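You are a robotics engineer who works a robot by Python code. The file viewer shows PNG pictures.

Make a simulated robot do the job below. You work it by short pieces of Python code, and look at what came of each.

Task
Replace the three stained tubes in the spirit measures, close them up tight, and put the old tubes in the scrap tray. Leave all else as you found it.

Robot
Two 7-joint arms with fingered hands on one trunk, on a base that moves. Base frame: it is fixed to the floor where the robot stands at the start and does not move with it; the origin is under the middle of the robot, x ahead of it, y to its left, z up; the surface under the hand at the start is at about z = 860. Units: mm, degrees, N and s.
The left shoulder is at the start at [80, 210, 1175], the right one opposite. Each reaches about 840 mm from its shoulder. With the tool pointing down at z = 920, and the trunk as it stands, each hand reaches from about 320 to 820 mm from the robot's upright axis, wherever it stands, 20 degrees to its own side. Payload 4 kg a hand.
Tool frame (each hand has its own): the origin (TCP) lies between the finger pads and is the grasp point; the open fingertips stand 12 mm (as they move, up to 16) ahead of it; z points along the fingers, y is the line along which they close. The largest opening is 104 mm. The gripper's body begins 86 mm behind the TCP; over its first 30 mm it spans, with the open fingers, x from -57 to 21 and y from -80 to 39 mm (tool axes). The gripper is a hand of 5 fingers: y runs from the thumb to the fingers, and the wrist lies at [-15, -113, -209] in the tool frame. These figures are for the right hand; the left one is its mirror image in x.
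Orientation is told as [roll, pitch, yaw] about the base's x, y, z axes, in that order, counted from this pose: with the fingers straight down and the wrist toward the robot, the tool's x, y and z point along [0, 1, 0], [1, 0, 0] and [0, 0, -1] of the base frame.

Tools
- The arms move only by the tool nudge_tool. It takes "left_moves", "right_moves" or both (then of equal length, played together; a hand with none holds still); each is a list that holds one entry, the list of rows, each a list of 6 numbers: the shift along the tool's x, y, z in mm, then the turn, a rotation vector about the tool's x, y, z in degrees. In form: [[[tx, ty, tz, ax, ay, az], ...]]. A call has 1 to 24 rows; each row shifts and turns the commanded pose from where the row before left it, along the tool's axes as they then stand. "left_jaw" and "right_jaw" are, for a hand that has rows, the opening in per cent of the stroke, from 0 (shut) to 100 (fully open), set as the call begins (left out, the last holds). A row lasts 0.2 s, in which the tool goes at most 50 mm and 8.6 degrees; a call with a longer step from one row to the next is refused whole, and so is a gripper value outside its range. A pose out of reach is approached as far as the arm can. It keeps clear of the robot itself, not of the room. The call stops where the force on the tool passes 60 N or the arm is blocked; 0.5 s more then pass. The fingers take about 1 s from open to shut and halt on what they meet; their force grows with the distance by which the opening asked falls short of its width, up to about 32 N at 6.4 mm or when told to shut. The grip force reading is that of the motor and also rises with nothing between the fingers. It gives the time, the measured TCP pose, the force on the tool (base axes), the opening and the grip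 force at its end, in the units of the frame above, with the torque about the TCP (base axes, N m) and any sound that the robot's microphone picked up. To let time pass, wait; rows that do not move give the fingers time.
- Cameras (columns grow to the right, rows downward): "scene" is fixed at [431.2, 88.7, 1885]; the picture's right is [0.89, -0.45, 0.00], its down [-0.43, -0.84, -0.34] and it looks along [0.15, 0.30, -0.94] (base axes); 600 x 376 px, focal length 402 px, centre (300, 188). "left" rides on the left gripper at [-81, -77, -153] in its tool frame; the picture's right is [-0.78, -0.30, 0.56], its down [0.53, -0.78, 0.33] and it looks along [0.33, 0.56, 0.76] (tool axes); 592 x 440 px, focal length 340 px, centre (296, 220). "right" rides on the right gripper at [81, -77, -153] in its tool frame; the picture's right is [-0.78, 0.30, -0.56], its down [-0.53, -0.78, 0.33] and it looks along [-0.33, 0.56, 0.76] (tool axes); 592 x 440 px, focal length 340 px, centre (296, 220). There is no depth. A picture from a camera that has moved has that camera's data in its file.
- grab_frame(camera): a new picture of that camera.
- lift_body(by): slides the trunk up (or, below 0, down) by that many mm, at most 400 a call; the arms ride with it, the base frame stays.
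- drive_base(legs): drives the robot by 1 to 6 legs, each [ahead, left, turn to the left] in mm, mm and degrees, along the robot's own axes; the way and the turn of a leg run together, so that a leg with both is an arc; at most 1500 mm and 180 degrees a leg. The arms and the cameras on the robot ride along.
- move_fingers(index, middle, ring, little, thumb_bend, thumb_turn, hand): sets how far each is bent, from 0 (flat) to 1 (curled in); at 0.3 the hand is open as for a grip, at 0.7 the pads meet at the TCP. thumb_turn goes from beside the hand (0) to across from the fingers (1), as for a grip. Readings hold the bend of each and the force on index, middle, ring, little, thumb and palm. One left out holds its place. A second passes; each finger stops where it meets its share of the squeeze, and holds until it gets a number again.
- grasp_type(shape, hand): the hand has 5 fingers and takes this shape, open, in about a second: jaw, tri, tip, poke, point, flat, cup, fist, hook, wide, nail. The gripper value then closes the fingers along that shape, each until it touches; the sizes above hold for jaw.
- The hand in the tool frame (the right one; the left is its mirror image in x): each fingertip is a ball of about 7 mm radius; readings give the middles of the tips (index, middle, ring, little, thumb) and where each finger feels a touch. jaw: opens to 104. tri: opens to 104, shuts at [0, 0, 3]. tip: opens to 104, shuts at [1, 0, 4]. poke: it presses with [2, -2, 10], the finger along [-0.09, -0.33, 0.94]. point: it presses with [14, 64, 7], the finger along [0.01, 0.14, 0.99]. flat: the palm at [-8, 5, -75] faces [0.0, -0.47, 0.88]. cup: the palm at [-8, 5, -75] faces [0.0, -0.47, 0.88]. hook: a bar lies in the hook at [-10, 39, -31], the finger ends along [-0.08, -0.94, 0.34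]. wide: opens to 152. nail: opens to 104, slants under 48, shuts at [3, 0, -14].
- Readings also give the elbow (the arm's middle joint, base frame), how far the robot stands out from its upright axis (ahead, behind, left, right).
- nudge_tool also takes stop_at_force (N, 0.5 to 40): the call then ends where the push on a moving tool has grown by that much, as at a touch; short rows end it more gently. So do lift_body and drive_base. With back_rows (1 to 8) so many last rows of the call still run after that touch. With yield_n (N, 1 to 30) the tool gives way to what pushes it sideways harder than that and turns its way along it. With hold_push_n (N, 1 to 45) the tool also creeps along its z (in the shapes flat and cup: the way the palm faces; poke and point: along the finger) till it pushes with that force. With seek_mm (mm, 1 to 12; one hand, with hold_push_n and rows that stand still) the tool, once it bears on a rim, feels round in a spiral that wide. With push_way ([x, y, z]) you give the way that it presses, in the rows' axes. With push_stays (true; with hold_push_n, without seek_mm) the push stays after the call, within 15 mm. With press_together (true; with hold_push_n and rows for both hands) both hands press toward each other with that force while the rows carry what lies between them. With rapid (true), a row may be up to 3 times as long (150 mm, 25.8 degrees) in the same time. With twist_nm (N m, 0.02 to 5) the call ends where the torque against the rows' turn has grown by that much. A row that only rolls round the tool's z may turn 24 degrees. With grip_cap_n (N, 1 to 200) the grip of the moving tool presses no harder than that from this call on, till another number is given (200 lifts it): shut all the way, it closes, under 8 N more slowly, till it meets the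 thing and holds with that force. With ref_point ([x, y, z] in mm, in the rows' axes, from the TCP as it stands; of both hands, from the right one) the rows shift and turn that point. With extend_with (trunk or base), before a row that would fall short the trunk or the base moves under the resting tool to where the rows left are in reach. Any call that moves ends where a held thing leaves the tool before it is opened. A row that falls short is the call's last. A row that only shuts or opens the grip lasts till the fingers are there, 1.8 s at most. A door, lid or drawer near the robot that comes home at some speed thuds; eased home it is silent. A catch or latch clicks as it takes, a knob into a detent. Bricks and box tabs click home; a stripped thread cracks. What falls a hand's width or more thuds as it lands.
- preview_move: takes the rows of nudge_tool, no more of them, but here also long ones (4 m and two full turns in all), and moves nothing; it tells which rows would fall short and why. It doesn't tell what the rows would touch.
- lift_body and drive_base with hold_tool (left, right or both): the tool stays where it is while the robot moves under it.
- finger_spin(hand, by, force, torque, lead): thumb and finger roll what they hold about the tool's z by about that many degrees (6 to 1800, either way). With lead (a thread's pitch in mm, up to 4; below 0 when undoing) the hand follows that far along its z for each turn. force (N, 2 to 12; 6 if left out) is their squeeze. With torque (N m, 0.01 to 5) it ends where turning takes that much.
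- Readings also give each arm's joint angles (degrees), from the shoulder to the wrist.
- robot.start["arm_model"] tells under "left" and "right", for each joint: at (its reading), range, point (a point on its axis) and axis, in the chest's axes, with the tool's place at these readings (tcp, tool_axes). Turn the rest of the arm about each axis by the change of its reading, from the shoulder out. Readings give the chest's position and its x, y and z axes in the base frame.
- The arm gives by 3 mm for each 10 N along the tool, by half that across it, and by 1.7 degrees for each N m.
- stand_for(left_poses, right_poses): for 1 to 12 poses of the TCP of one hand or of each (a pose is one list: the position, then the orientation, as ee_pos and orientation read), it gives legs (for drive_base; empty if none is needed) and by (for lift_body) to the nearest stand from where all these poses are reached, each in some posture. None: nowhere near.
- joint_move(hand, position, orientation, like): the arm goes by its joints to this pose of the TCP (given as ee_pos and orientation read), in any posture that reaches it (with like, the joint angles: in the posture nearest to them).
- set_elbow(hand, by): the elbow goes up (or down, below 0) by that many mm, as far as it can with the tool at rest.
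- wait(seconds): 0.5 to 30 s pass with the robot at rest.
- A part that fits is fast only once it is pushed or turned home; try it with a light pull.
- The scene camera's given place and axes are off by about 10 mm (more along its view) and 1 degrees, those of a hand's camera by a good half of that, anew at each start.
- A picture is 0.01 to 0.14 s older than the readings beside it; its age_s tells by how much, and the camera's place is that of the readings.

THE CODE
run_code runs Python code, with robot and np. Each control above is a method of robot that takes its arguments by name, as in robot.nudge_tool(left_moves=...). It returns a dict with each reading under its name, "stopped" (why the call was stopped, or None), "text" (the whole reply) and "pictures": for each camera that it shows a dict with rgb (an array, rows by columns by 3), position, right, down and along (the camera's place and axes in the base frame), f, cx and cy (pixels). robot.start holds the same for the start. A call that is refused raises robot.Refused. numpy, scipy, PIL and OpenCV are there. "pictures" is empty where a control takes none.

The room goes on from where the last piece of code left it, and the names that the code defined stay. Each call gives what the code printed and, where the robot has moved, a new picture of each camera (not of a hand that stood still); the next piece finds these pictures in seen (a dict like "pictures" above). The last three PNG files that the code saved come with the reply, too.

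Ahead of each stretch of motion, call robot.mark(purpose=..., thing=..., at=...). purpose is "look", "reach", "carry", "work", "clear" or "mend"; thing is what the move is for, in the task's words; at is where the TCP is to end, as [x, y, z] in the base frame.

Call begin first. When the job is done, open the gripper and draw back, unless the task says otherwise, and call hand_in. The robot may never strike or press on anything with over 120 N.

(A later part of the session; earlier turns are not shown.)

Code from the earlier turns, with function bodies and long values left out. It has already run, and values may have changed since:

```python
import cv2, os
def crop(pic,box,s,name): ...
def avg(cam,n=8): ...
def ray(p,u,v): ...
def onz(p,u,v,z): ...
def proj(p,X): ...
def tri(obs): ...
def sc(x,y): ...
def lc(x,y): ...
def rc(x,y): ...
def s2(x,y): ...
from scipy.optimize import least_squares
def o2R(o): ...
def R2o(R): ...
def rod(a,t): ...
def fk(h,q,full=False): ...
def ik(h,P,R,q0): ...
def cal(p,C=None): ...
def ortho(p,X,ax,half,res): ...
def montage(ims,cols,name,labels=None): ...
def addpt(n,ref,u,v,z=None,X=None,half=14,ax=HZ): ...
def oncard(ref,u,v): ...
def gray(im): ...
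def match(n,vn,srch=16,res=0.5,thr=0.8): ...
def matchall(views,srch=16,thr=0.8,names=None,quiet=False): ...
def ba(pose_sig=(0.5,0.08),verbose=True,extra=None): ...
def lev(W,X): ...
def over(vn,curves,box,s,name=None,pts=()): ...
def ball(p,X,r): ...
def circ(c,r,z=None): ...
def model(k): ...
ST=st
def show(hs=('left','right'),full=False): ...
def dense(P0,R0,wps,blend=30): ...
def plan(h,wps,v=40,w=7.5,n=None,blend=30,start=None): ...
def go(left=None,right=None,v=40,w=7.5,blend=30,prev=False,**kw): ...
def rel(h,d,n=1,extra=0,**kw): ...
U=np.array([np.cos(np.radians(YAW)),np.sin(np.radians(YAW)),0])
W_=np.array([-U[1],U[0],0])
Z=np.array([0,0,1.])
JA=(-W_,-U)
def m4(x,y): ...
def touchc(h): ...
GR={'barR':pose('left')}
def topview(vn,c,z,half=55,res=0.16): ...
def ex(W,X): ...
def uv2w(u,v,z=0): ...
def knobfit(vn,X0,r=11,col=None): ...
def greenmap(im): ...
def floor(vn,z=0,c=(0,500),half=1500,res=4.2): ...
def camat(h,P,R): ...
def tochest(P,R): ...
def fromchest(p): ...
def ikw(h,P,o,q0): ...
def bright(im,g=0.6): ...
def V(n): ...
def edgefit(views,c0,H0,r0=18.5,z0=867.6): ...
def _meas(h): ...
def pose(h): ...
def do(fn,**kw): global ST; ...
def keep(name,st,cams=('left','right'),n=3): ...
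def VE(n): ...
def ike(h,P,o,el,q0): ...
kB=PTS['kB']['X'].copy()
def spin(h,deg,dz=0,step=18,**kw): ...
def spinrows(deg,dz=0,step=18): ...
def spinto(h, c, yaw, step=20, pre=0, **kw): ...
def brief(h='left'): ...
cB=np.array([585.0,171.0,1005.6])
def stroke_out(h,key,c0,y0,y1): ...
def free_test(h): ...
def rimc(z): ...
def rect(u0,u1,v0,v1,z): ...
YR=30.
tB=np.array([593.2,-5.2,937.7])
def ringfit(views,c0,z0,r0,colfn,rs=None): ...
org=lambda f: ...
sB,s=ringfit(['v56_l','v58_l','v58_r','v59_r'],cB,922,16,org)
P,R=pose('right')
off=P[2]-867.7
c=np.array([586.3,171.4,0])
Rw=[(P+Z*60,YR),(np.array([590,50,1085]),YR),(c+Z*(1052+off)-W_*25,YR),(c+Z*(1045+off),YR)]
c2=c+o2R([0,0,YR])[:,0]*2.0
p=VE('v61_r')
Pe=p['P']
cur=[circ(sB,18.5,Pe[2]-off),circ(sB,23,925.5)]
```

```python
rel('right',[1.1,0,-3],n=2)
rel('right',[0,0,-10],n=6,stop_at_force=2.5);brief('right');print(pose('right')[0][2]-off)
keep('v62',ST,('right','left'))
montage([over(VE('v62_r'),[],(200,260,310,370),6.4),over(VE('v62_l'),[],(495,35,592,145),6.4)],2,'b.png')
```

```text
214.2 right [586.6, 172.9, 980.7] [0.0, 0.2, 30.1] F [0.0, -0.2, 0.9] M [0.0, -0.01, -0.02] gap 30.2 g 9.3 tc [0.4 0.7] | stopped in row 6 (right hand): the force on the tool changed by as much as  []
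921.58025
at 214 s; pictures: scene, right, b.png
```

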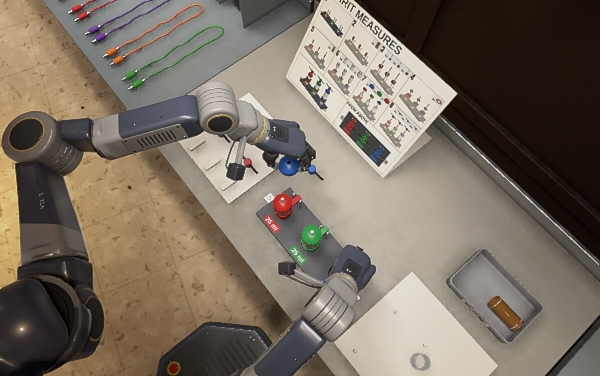

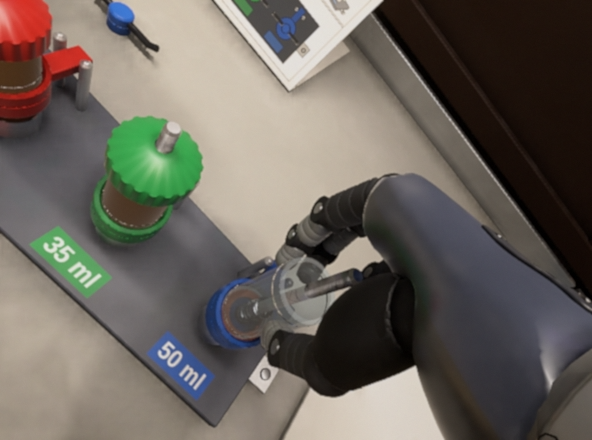

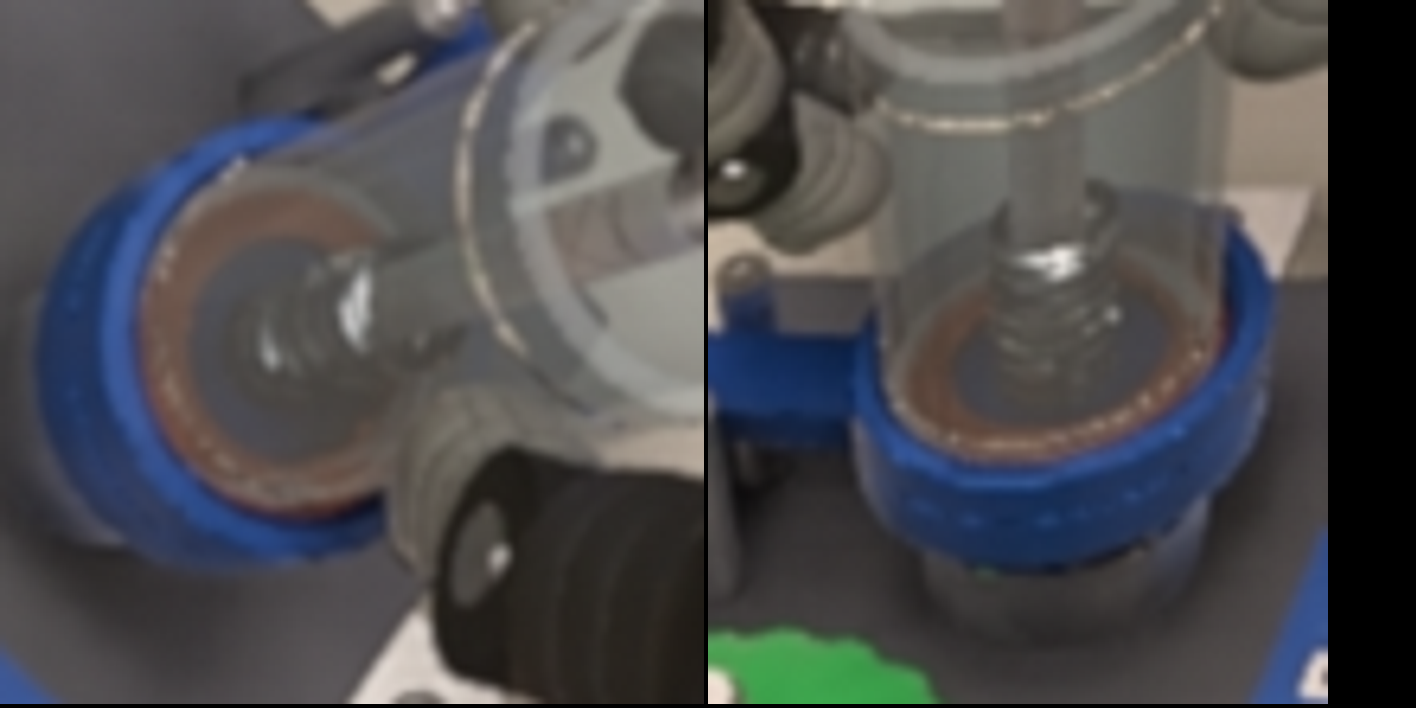

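```python
robot.mark(purpose='clear',thing='new 50 ml tube',at=[586,172,1060])
do('nudge_tool',right_moves=[[[0]*6]*2],right_jaw=52);brief('right')
keep('v63',ST,('right','left'))
cur=[circ(sB,18.5,921.5),circ(sB,18.5,991.5),circ(sB,23,925.5),circ(sB,3.3,1033)]
montage([over(VE('v63_r'),cur,(195,235,375,375),4),over(VE('v63_l'),cur,(490,0,592,145),4.8)],2,'b.png')
```

```text
216.1 right [586.0, 172.4, 980.6] [0.0, 0.2, 30.1] F [0.1, 1.1, 0.4] M [-0.01, -0.01, 0.02] gap 53.1 g 0.0 tc [0.7 0.1] | None []
at 216 s; pictures: scene, right, b.png
```

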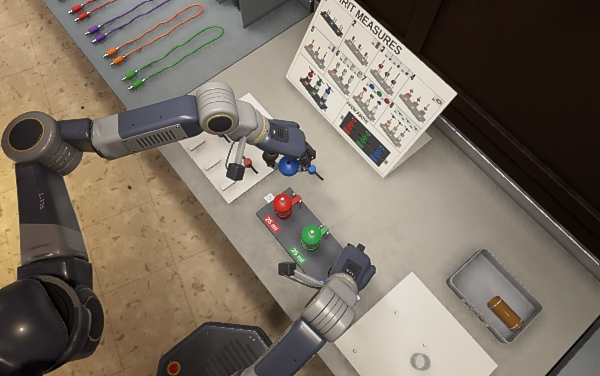

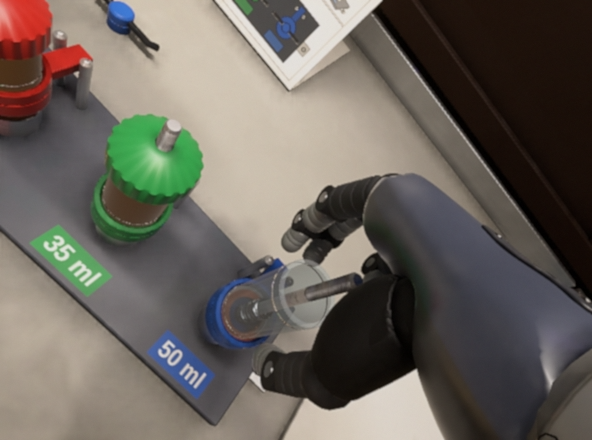

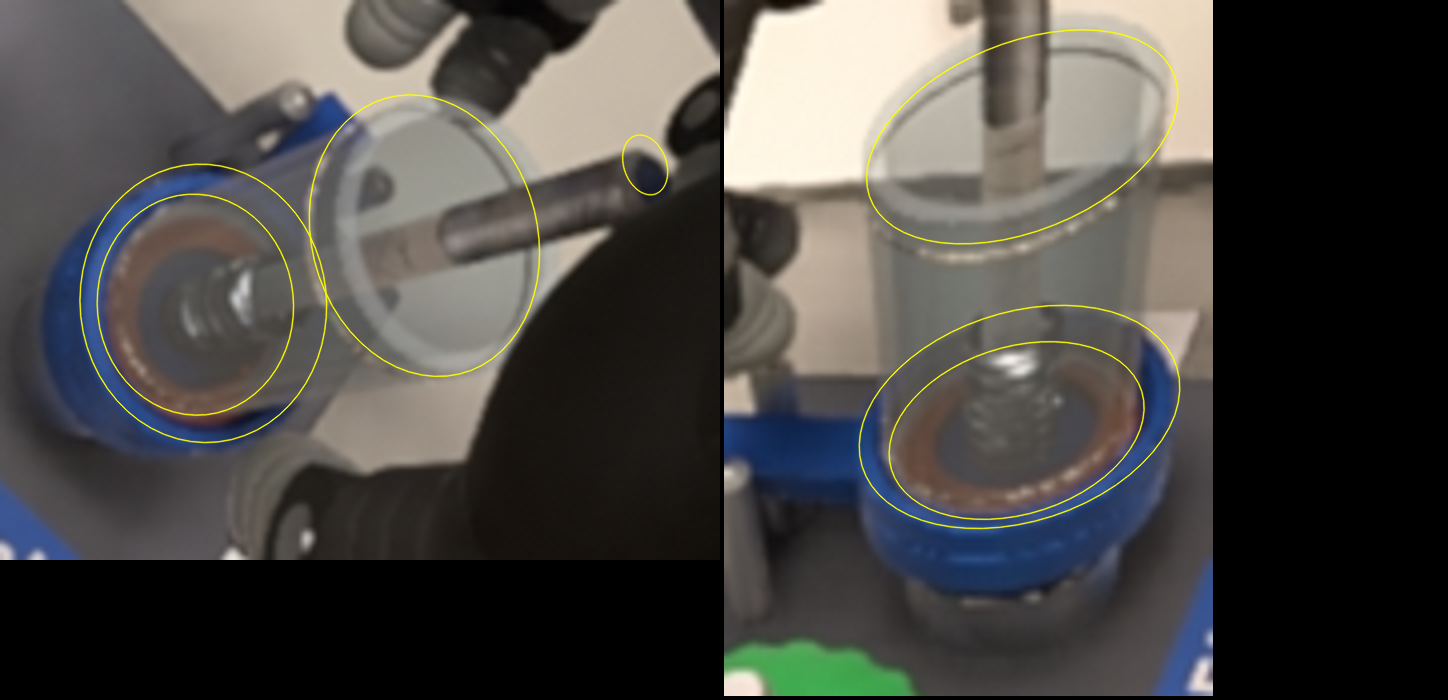

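```python
def ellfit(obs,c0,z0,r0=18.5,fixr=False):
    # obs: list of (camera, [(u,v),...]) rim points
    def f(x):
        r=[]
        for p,uvs in obs:
            for uv in uvs:
                X=onz(p,*uv,x[2]);r.append(np.linalg.norm(X[:2]-x[:2])-x[3])
        return np.r_[r,(x[3]-r0)*(5 if fixr else 0.2)]
    s=least_squares(f,np.r_[c0[:2],z0,r0]);return s.x.round(1),np.abs(s.fun).max().round(1)
A=lambda L,b,s,ox=0:[(b[0]+(x-ox)/s,b[1]+y/s) for x,y in L]
new=ellfit([(VE('v63_r'),A([(325,215),(430,95),(555,250),(455,378),(350,130),(515,150)],(195,235),4)),(VE('v63_l'),A([(862,165),(1085,14),(1181,80),(965,232),(1100,185),(940,62)],(490,0),4.8,724))],sB,993);print('new',new)
old=ellfit([(VE('v54_r'),A([(903,355),(1025,228),(1062,268),(945,405),(1020,360),(950,275)],(160,170),2.9,704)),(VE('v53_l'),A([(420,277),(510,370),(420,472),(350,430)],(230,200),3.5))],sB,995);print('old',old)
montage([over(VE('v54_l'),[circ(old[0],old[0][3])],(500,0,592,145),4.8),over(VE('v63_l'),[circ(new[0],new[0][3])],(500,0,592,145),4.8),over(VE('v14_l'),[circ(kB,18.5,921.5)],(450,150,580,295),4.8)],3,'a.png')
```

```text
new (array([587.4, 170.5, 992.9,  18.6]), np.float64(0.6))
old (array([584.7, 171.9, 998.1,  18.5]), np.float64(2.0))
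at 216 s; pictures: a.png
```

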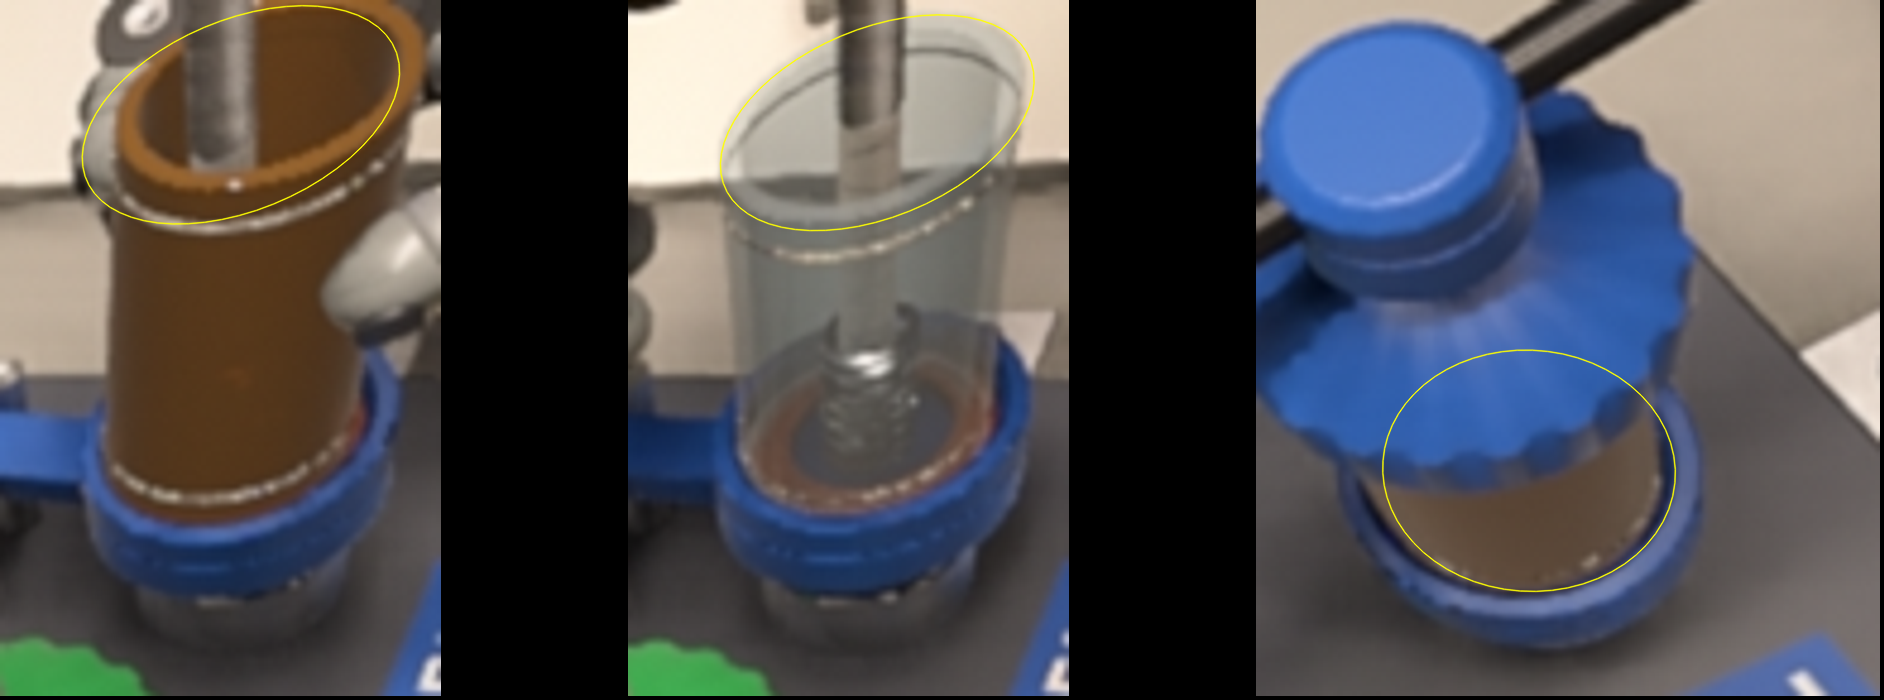

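```python
keep('v63',ST,('scene',))
p=V('v63_s');im=ortho(p,uv2w(864,-277,885),JA,60,0.2)
for k in range(0,601,50): cv2.line(im,(k,0),(k,12),(255,255,0),1)
p=VE('v60_r');Pe=p['P']
a=over(VE('v0_l'),[circ(sB,18.5,921.5),circ(sB,23,925.5)],(450,0,550,110),5.4)
b=over(VE('v61_l'),[circ(sB,18.5,930.6),circ(sB,18.5,1002)],(490,0,592,140),4.3)
montage([im,a,b],3,'a.png')
cur=[circ(tB,18.6,z) for z in (863,867.7,937.7,939.5)]
montage([over(VE('v20_r'),cur,(220,40,290,115),9),over(VE('v30_r'),cur,(500,180,592,300),5.6)],2,'b.png')
```

```text
at 216 s; pictures: a.png, b.png
```

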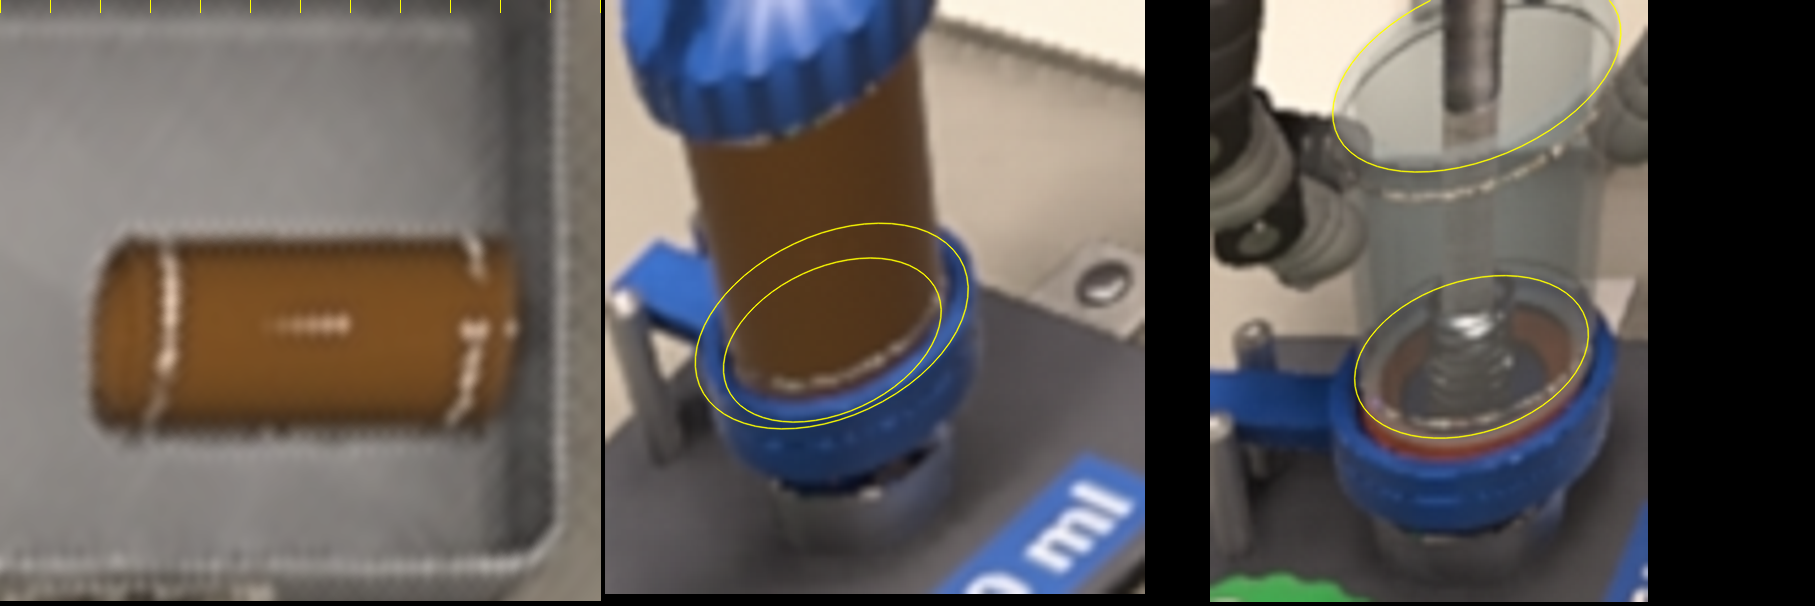

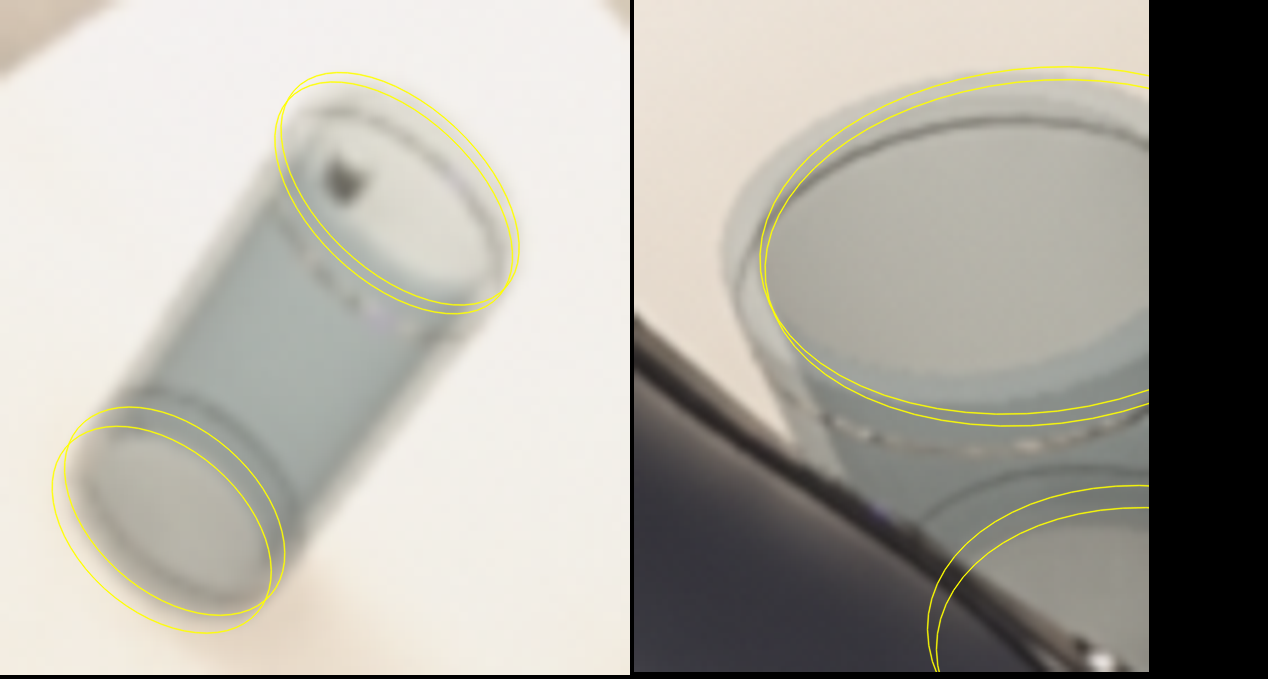

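```python
def oncyl(p,uv,c,r):
    o,d=ray(p,*uv);a=d[:2]@d[:2];w=o[:2]-np.array(c[:2]);b=2*w@d[:2];cc=w@w-r*r;D=b*b-4*a*cc
    return None if D<0 else round(float((o+d*(-b-np.sqrt(D))/(2*a))[2]),1)
print('old groove v33',oncyl(V('v33_r'),(283.4,294),(585,171),18.5),'v30',oncyl(V('v30_r'),(247.4,300.4),(585.4,170.5),18.5))
print('old groove v54',oncyl(V('v54_r'),(160+(1040-704)/2.9,170+375/2.9),(584.7,171.9),18.5),'top',oncyl(V('v54_r'),(160+(1020-704)/2.9,170+360/2.9),(584.7,171.9),18.5))
print('new groove',oncyl(VE('v63_r'),(272.5,285),(587.4,170.5),18.5),oncyl(VE('v63_r'),(283.7,321.2),(587.4,170.5),18.5),oncyl(VE('v63_l'),(541.2,53.7),(587.4,170.5),18.5))
def ticks(p,c,r,zs):
    a=np.arctan2(*(p['position']-np.array([c[0],c[1],0]))[[1,0]]);t=a+np.linspace(-.5,.5,8)
    return [np.c_[c[0]+r*np.cos(t),c[1]+r*np.sin(t),np.full(8,z)] for z in zs]
montage([over(V(v),ticks(V(v),c,18.5,(920,930,980,990,1000)),b,s) for v,c,b,s in (('v29_r',(585.4,170.5),(170,315,280,425),6),('v20_l',(585.4,170.5),(270,0,340,70),9),('v19_l',(585.4,170.5),(400,0,592,192),3.4),('v63_l',(587.2,170.8),(490,0,592,140),4.7))],2,'a.png')
```

```text
old groove v33 990.4 v30 992.0
old groove v54 991.7 top 997.0
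new groove 988.9 988.9 987.0
at 216 s; pictures: a.png
```

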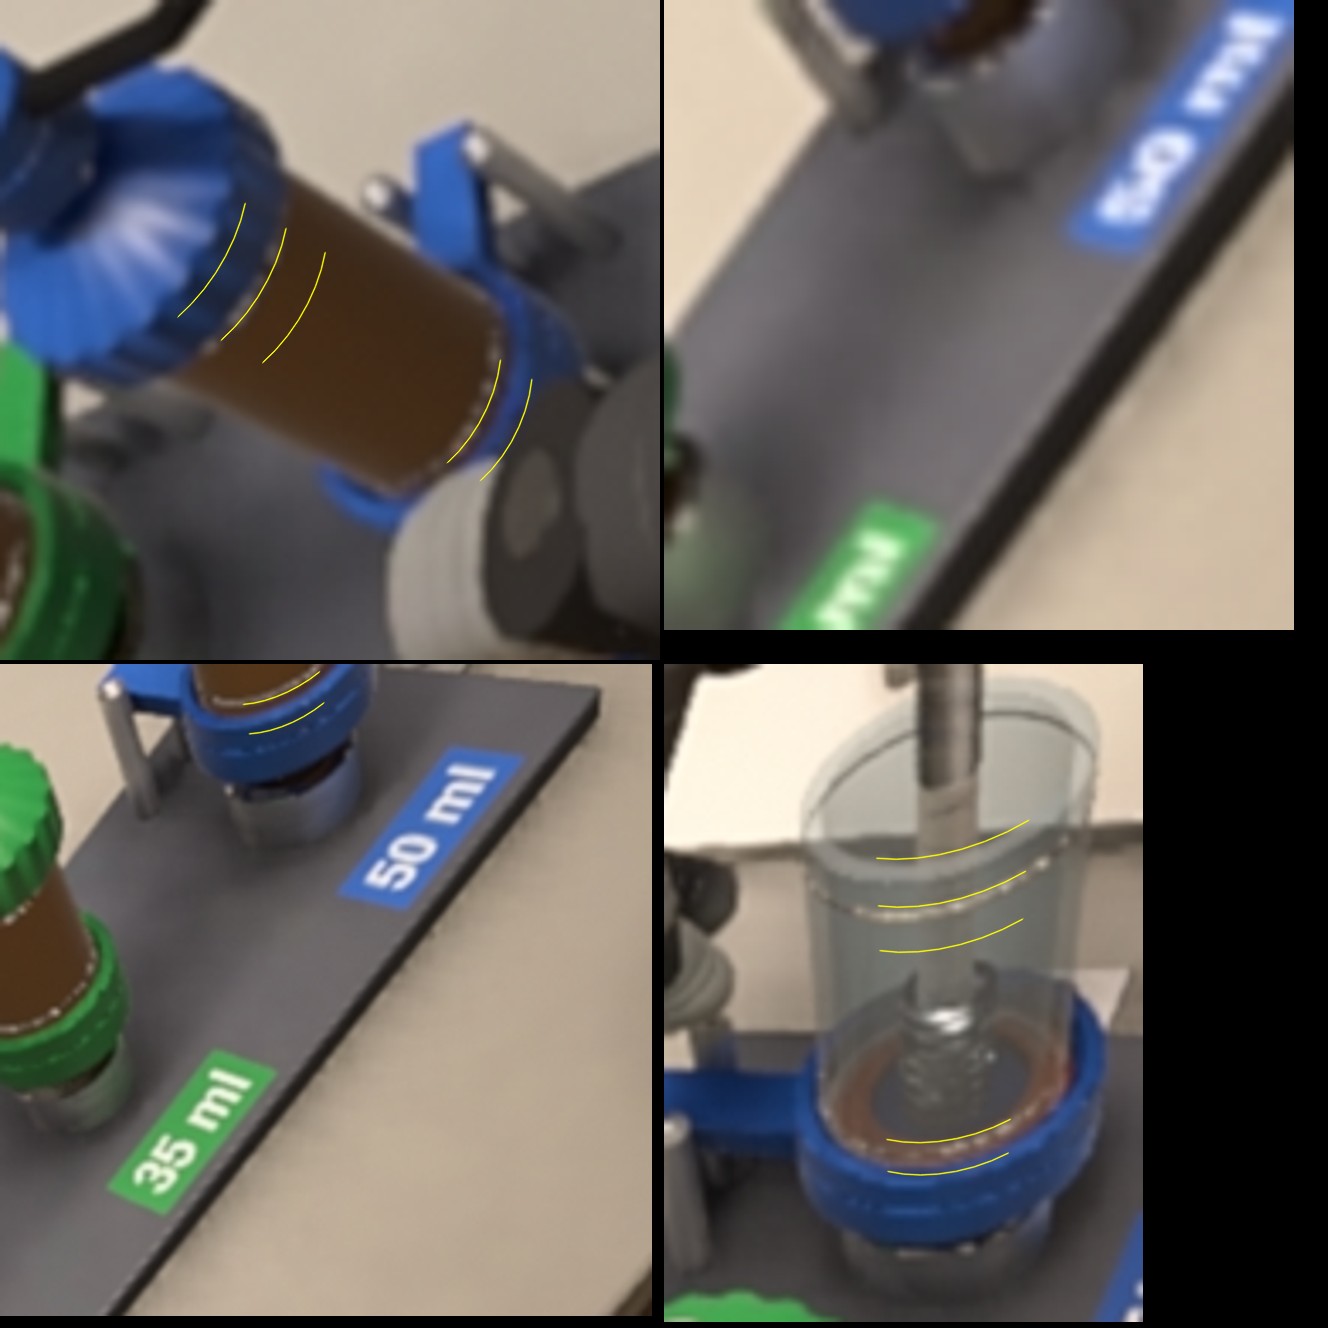

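```python
def camat(h,P,R):
    p=V('v18_l' if h=='left' else 'v14_r');A_=p['R'].T
    q=dict(p);q['position']=P+R@(A_@(p['position']-p['P']))
    for k in ('right','down','along'): q[k]=R@(A_@p[k])
    return q
T=np.array([[585,171,1040],[585,171,925],[562,273,1015],[538,375,1000]])
for u,v,z,o in [(640,-170,1030,(0,0,75)),(640,-170,1030,(0,0,95)),(620,-150,1030,(30,0,40)),(610,-130,1040,(45,0,25)),(600,-130,1030,(0,-25,80))]:
    q=camat('right',uv2w(u,v,z),o2R(o));print(u,v,z,o,'cam',round(q['position']@U),round(q['position']@W_),round(q['position'][2]),proj(q,T).round().tolist(),ike('right',uv2w(u,v,z),np.array(o,float),[150,-150,-250],np.array(ST['right_joint angles'])))
```

```text
640 -170 1030 (0, 0, 75) cam 533 -195 1190 [[228.0, -7.0], [179.0, 96.0], [211.0, -69.0], [202.0, -123.0]] (array([   5.3,   47.2,    8.5,   82.2,   32.2, -114. ,  -56.8]), np.float64(0.1), array([ 284., -228., -218.]))
640 -170 1030 (0, 0, 95) cam 548 -230 1190 [[312.0, 37.0], [248.0, 118.0], [313.0, -3.0], [319.0, -37.0]] (array([  17.6,   53.2,  -11.7,   70.9,   52.3, -114. ,  -66.4]), np.float64(0.1), array([ 294., -285., -195.]))
620 -150 1030 (30, 0, 40) cam 560 -190 1210 [[91.0, 121.0], [139.0, 214.0], [40.0, 82.0], [-1.0, 46.0]] (array([  -2.7,   42.5,   27.2,   86.7,   30.2, -113.7,  -21.2]), np.float64(0.1), array([ 267., -193., -233.]))
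610 -130 1040 (45, 0, 25) cam 551 -198 1212 [[101.0, 214.0], [169.0, 285.0], [48.0, 199.0], [3.0, 183.0]] (array([  -7.1,   34.8,   34. ,   95. ,   37.8, -107.9,   -2.9]), np.float64(0.0), array([ 233., -181., -255.]))
600 -130 1030 (0, -25, 80) cam 472 -220 1145 [[253.0, 126.0], [189.0, 212.0], [221.0, 92.0], [203.0, 62.0]] (array([  -6.4,   35.2,   33.7,   92.9,   48.3, -113.2,  -65.6]), np.float64(0.0), array([ 235., -183., -254.]))
at 216 s; pictures: none, as the robot has not moved
```

```python
RWAIT=(uv2w(615,-135,1045),np.array([45,0,25.]))
P,R=pose('right')
go(right=[(P+Z*78,YR),(P+Z*85-W_*70,np.array([15,0,28.])),RWAIT],v=38);show(('right',),True)
keep('v64',ST,('right','left','scene'))
montage([bright(over(V(v),[],(255,240,355,340),6),0.7) for v in ('v52_l','v53_l','v64_l')],3,'a.png')
montage([over(VE('v64_r'),[circ(sB,3.3,1033),circ(sB,18.5,993)],(60,170,220,330),4.4),over(V('v64_s'),[circ(sB,3.3,1033),circ(sB,18.5,993)],(320,250,365,295),15)],2,'b.png')
```

```text
t 218.6 stopped: None
  right [629.0, 4.8, 1045.9] [44.9, -0.1, 25.1] F [0.1, -0.5, -0.4] M [-0.02, 0.02, 0.01] gap 53.2 grip 0.1 [0.1, 0.0, 0.0, 0.0, 0.0, 0.0]
   tips [[9.4, 34.2, 3.5], [-8.8, 34.0, 4.2], [-25.4, -7.7, -55.6], [-35.8, -9.0, -60.3], [0.4, -35.0, 3.3]] q [-29.7, 73.7, 89.5, 94.5, -21.3, -115.6, -47.8] elb [419.0, 60.6, 1169.2]
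   > left_touch: [[-7.3, 22.6, 4.1], [6.3, 23.1, 4.3], -, -, [0.1, -20.4, 3.5]]
   > right joints allow a turn about the tool's z of: [150.0, -70.0]
at 219 s; pictures: scene, right, a.png, b.png
```

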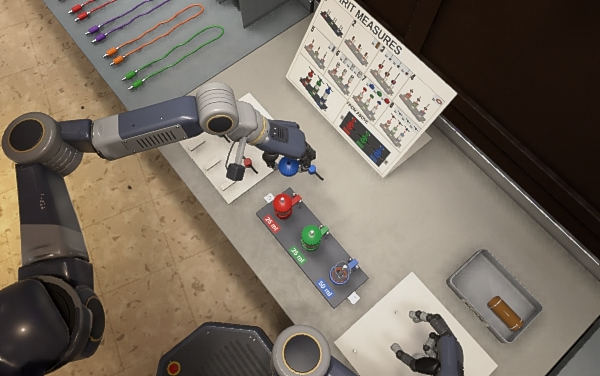

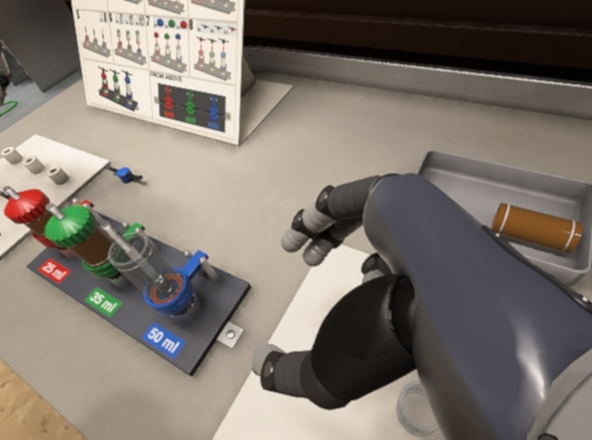

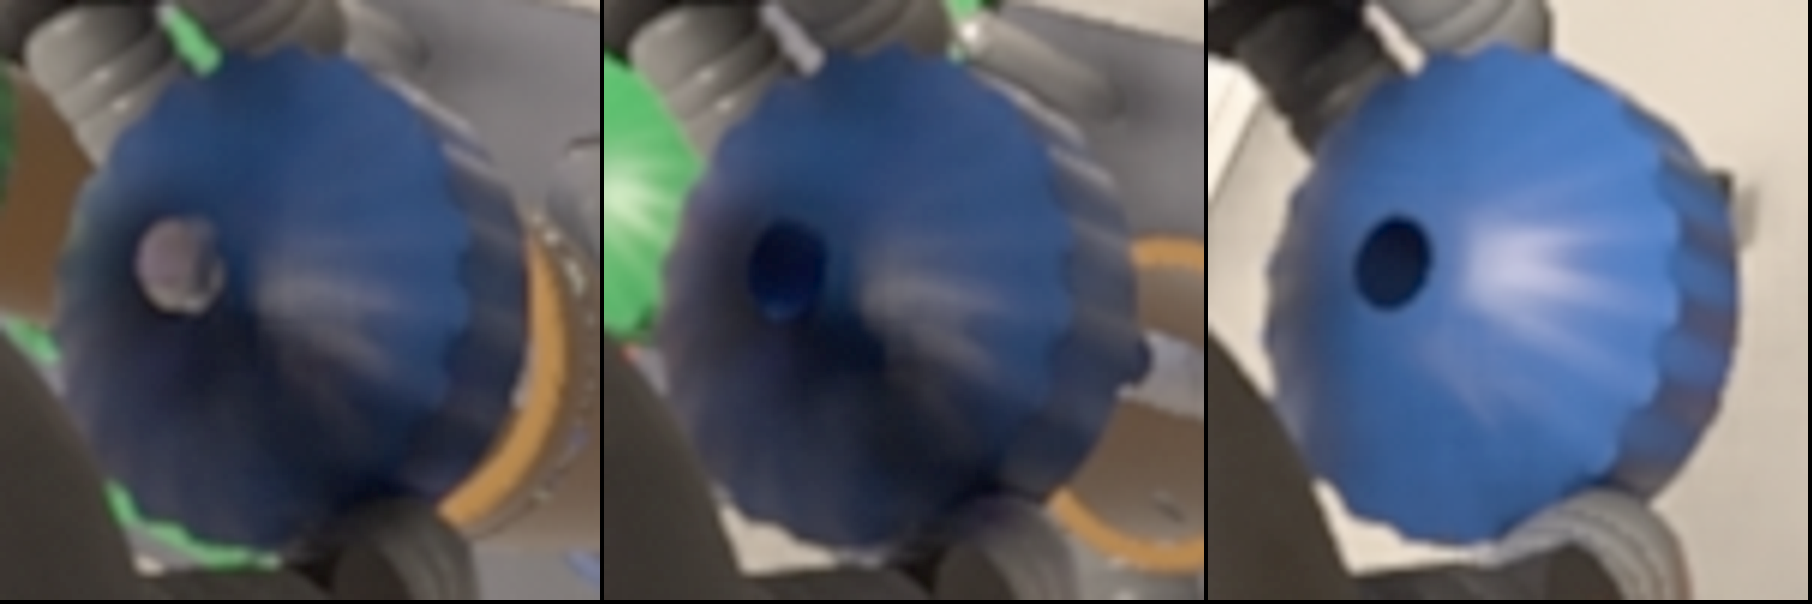

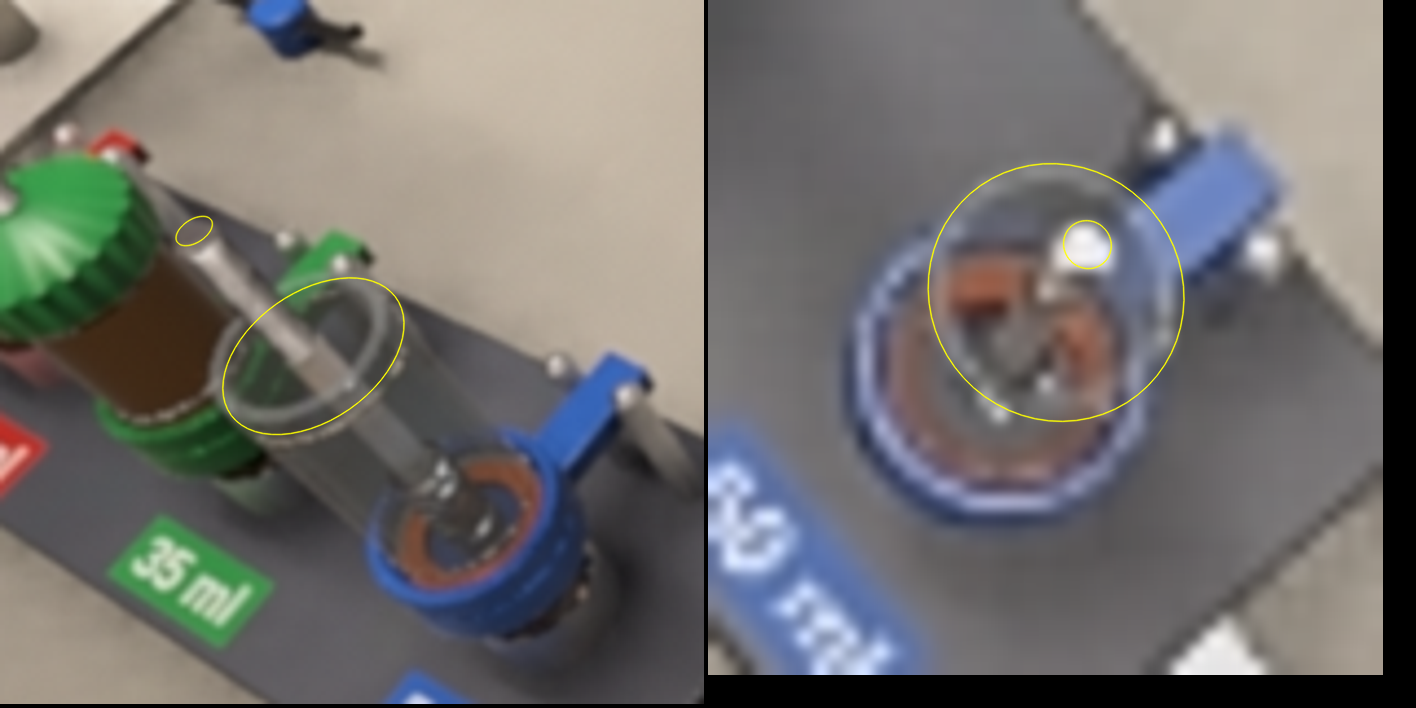

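```python
qn=np.array(ST['right_joint angles'])
for Pw,o in [(RWAIT[0],RWAIT[1]),(uv2w(625,-150,1035),np.array([45,-10,25.]))]:
  for elw in ([230,-300,-230],[230,-380,-150]):
    q1,e,el=ike('right',Pw,o,elw,np.array([30,50,-40,95,50,-95,0.]));print(q1,e,el)
    L=[]
    for t in np.linspace(0,1,7):
        q=qn+(q1-qn)*t;p,r,pts=fk('right',q,True);X=fromchest(p);L.append((round(X@U),round(X@W_),round(X[2])))
    print('   ',L)
for name,Pw,y in (('G',[562,273,965],45),('Ghi',[562,273,1065],45),('R',[538,375,950],55),('Rhi',[538,375,1035],55),('tray',uv2w(858,-190,895),13),('newR',[662,-78,892],30)):
    print(name,ike('right',Pw,np.array([0,0,y]),[250,-300,-150],np.array([10,60,-60,95,40,-95,0.])))
```

```text
[ 32.3  33.6 -19.1  93.9  60.9 -92.   11.6] 0.0 [ 201. -298. -260.]
    [(612, -136, 1047), (654, -217, 1089), (675, -259, 1127), (683, -261, 1142), (678, -235, 1127), (656, -190, 1088), (615, -135, 1045)]
[ 60.3  50.8 -64.4  93.9  83.6 -67.9  19.4] 0.0 [ 175. -418. -196.]
    [(612, -136, 1047), (681, -251, 1147), (705, -294, 1242), (713, -271, 1278), (709, -221, 1235), (678, -174, 1141), (615, -135, 1045)]
[ 34.4  28.9 -17.1  93.1  64.4 -85.4  -1. ] 0.0 [ 180. -289. -272.]
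    [(612, -136, 1047), (656, -224, 1082), (678, -271, 1116), (687, -278, 1127), (683, -253, 1110), (662, -208, 1073), (625, -150, 1035)]
[ 67.   49.3 -70.7  93.1  90.  -57.6   5.6] 0.0 [ 148. -424. -201.]
    [(612, -136, 1047), (687, -263, 1152), (711, -310, 1253), (720, -285, 1286), (718, -234, 1234), (686, -189, 1133), (625, -150, 1035)]
G (array([ -1.5,  58.7, -66.6,  79.7,  31.4, -74.3,  37.9]), np.float64(0.0), array([ 330., -224., -162.]))
Ghi (array([ -5.9,  66.9, -54.8,  81.5,  35.6, -87.8,  34.3]), np.float64(0.1), array([ 349., -200., -128.]))
R (array([-20. ,  63.6, -61.8,  57.5,  35.5, -63.7,  29. ]), np.float64(0.1), array([ 332., -138., -141.]))
Rhi (array([-21. ,  70.6, -55.6,  60.5,  37.9, -74.3,  27.1]), np.float64(0.1), array([ 344., -128., -110.]))
tray (array([  8.5,  66.9, -43.1,  22.2,  34.1, -46.9,   8.4]), np.float64(0.1), array([ 343., -265., -131.]))
newR (array([ 60.8,  36.9, -70.2,  93.7,  37. , -67.7,  -2.1]), np.float64(0.1), array([ 147., -373., -244.]))
at 219 s; pictures: none, as the robot has not moved
```

```python
robot.mark(purpose='clear',thing='right arm out of the left hand\'s way',at=list(uv2w(625,-150,1035)))
Pw,o=uv2w(625,-150,1035),np.array([45,-10,25.])
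q1,e,el=ike('right',Pw,o,[220,-330,-230],np.array([40,40,-30,95,70,-80,0.]));print(q1,el)
try:
    do('joint_move',hand='right',position=[float(a) for a in Pw],orientation=[float(a) for a in o],like=[float(a) for a in q1])
except robot.Refused as e_: print(e_)
show(('right',),True)
keep('v65',ST,('right',))
sp=tri([(VE('v64_r'),60+200/4.4,170+243/4.4),(V('v64_s'),320+(1085-708)/15,250+246/15),(VE('v63_r'),195+650/4,235+175/4)]);print(sp)
over(VE('v65_r'),[circ(sp[0],3.3),circ(sB,18.5,994)],(60,170,260,370),4.4,'b.png');
```

```text
[ 47.   32.  -34.7  93.1  70.8 -78.8   1.8] [ 168. -325. -263.]
t 224.9 stopped: None
  right [642.8, -6.2, 1033.9] [45.1, -10.0, 25.2] F [0.8, 0.4, -1.1] M [-0.02, 0.01, -0.02] gap 53.2 grip 0.2 [0.1, 0.0, 0.1, 0.0, 0.0, 0.0]
   tips [[9.4, 34.2, 3.5], [-8.8, 34.0, 4.2], [-25.4, -7.7, -55.6], [-35.8, -9.0, -60.3], [0.4, -35.0, 3.3]] q [70.7, 63.2, -86.5, 93.2, 105.8, -43.6, 2.4] elb [344.8, -387.0, 1119.3]
   > left_touch: [[-6.8, 22.8, 3.6], [7.4, 22.9, 4.4], -, -, [-0.3, -21.4, 3.1]]
(array([ 586.4,  170.7, 1032. ]), [1.0, 1.0, 0.9])
at 225 s; pictures: scene, right, b.png
```

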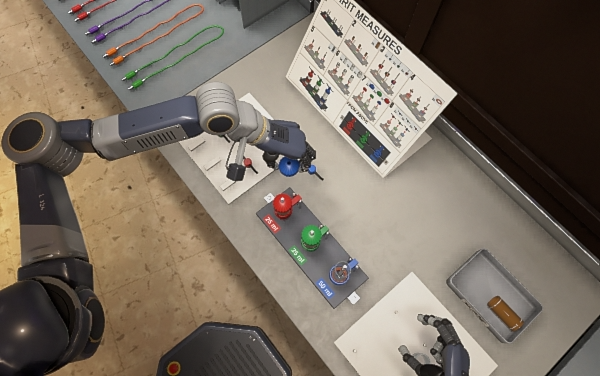

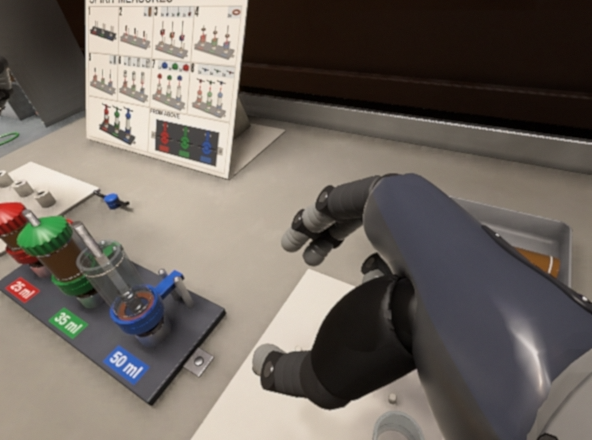

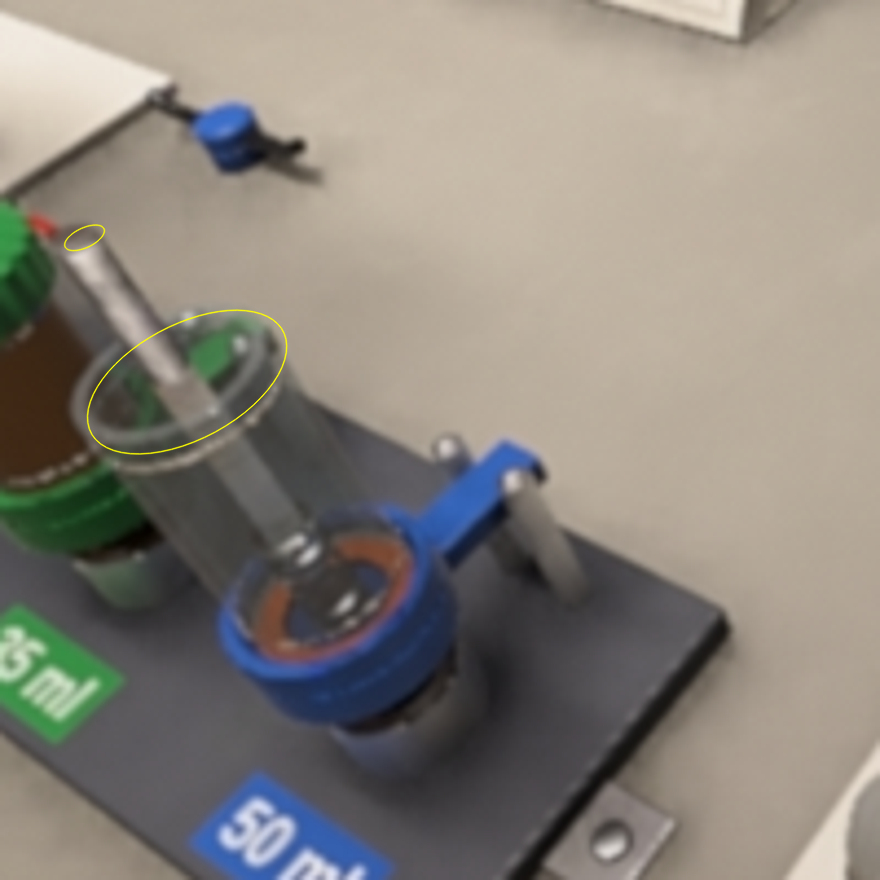

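```python
def intool(vn,uv,zt):
    p=V(vn);o,d=ray(p,*uv);o=p['R'].T@(o-p['P']);d=p['R'].T@d;return o+d*(zt-o[2])/d[2]
hole=intool('v64_l',(285.8,283.8),-11.5);print(hole,intool('v64_l',(285.8,283.8),-13))
YC=50.
spB=np.array([586.2,170.8,1032])
def tcp_for(X,yaw,inh): return X-o2R([0,0,yaw])@np.array([inh[0],inh[1],0])
inh=np.array([-0.8,0.6])
robot.mark(purpose='carry',thing='cap of the 50 ml measure',at=[586,171,1009])
tgt=tcp_for(spB,YC,inh)
Lw=[(tgt+Z*45+W_*60,35),(tgt+Z*18,YC)]
go(left=Lw,v=38,w=7.5);brief()
keep('v66',ST)
p=VE('v66_l');C=p['P']+p['R']@np.r_[inh,0]
cur=[circ(C,22.5,C[2]+2),circ(C,22.5,C[2]-9),circ(C,4,C[2]+11.5),circ(spB,3.3)]
montage([bright(over(VE('v66_l'),cur,(250,230,410,390),4.4),0.7),over(VE('v66_r'),cur,(20,150,150,280),5.4)],2,'a.png')
```

```text
[  2.32884537   2.46052211 -11.5       ] [  1.46610277   1.67930299 -13.        ]
228.5 left [585.8, 170.6, 1050.3] [-0.2, -0.1, 49.9] F [0.6, -0.1, -0.1] M [0.0, 0.0, -0.01] gap 38.8 g 10.1 tc [1.3 1.2] | None []
at 229 s; pictures: scene, left, a.png
```

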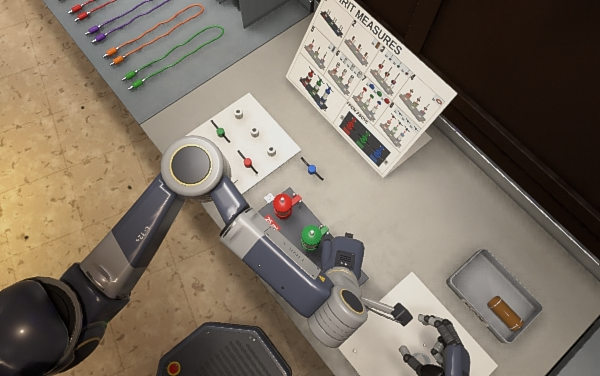

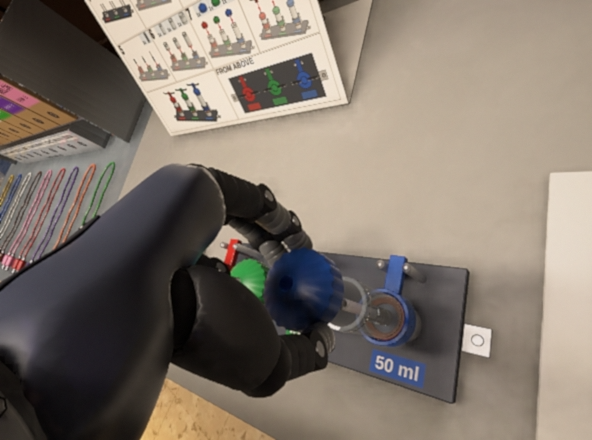

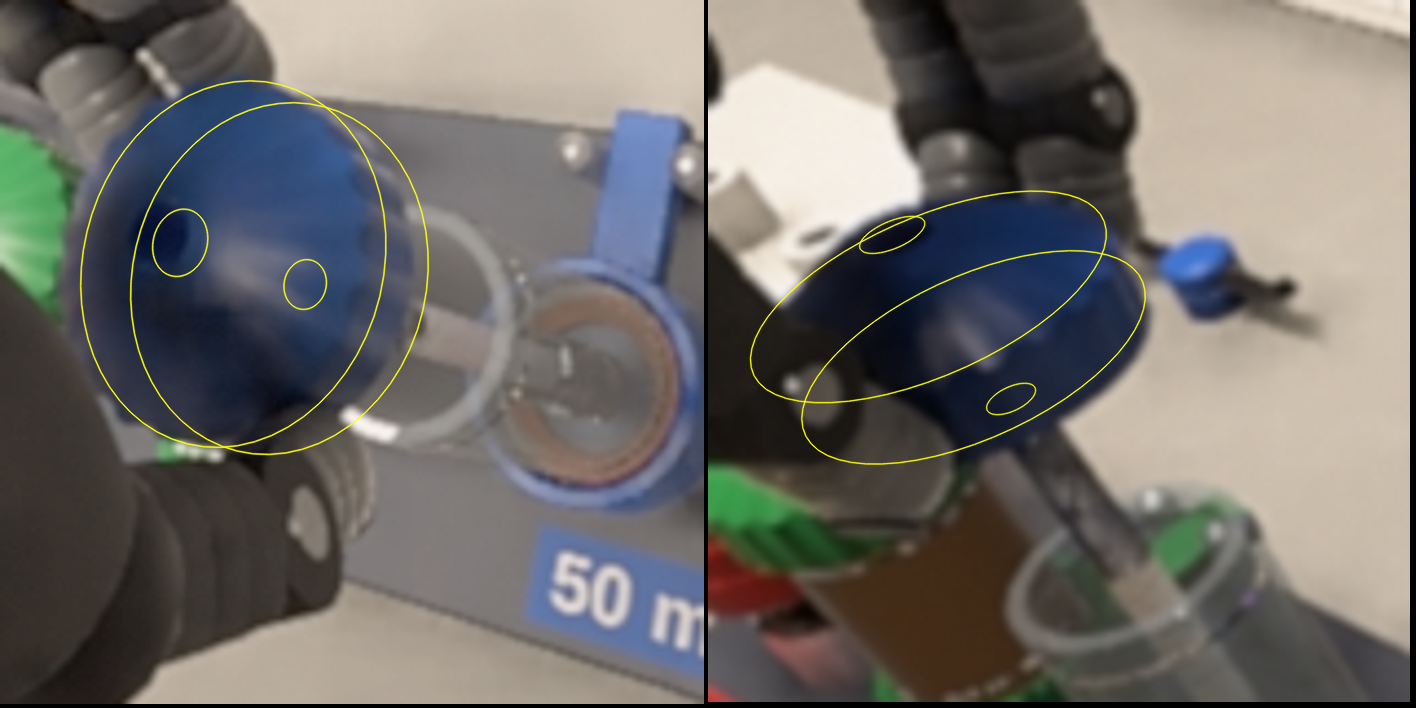

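```python
inh=np.array([1.2,1.1]);tgt=tcp_for(spB,YC,inh)
go(left=[(np.array([tgt[0],tgt[1],1043]),YC)],v=10)
rel('left',[0,0,-38],n=12,stop_at_force=2.5);brief()
keep('v67',ST)
p=VE('v67_l');C=p['P']+p['R']@np.r_[inh,0]
cur=[circ(spB,3.3)]
montage([bright(over(VE('v67_l'),cur,(250,230,410,390),4.4),0.7),bright(over(VE('v67_r'),cur,(20,190,150,320),5.4),0.7)],2,'a.png')
```

```text
232.1 left [586.0, 168.7, 1008.5] [-0.1, -0.1, 49.9] F [0.2, -0.4, -0.4] M [0.02, -0.03, -0.02] gap 39.2 g 10.1 tc [1.3 1.2] | stopped in row 12 (left hand): the force on the tool changed by as much as  []
at 232 s; pictures: scene, left, a.png
```

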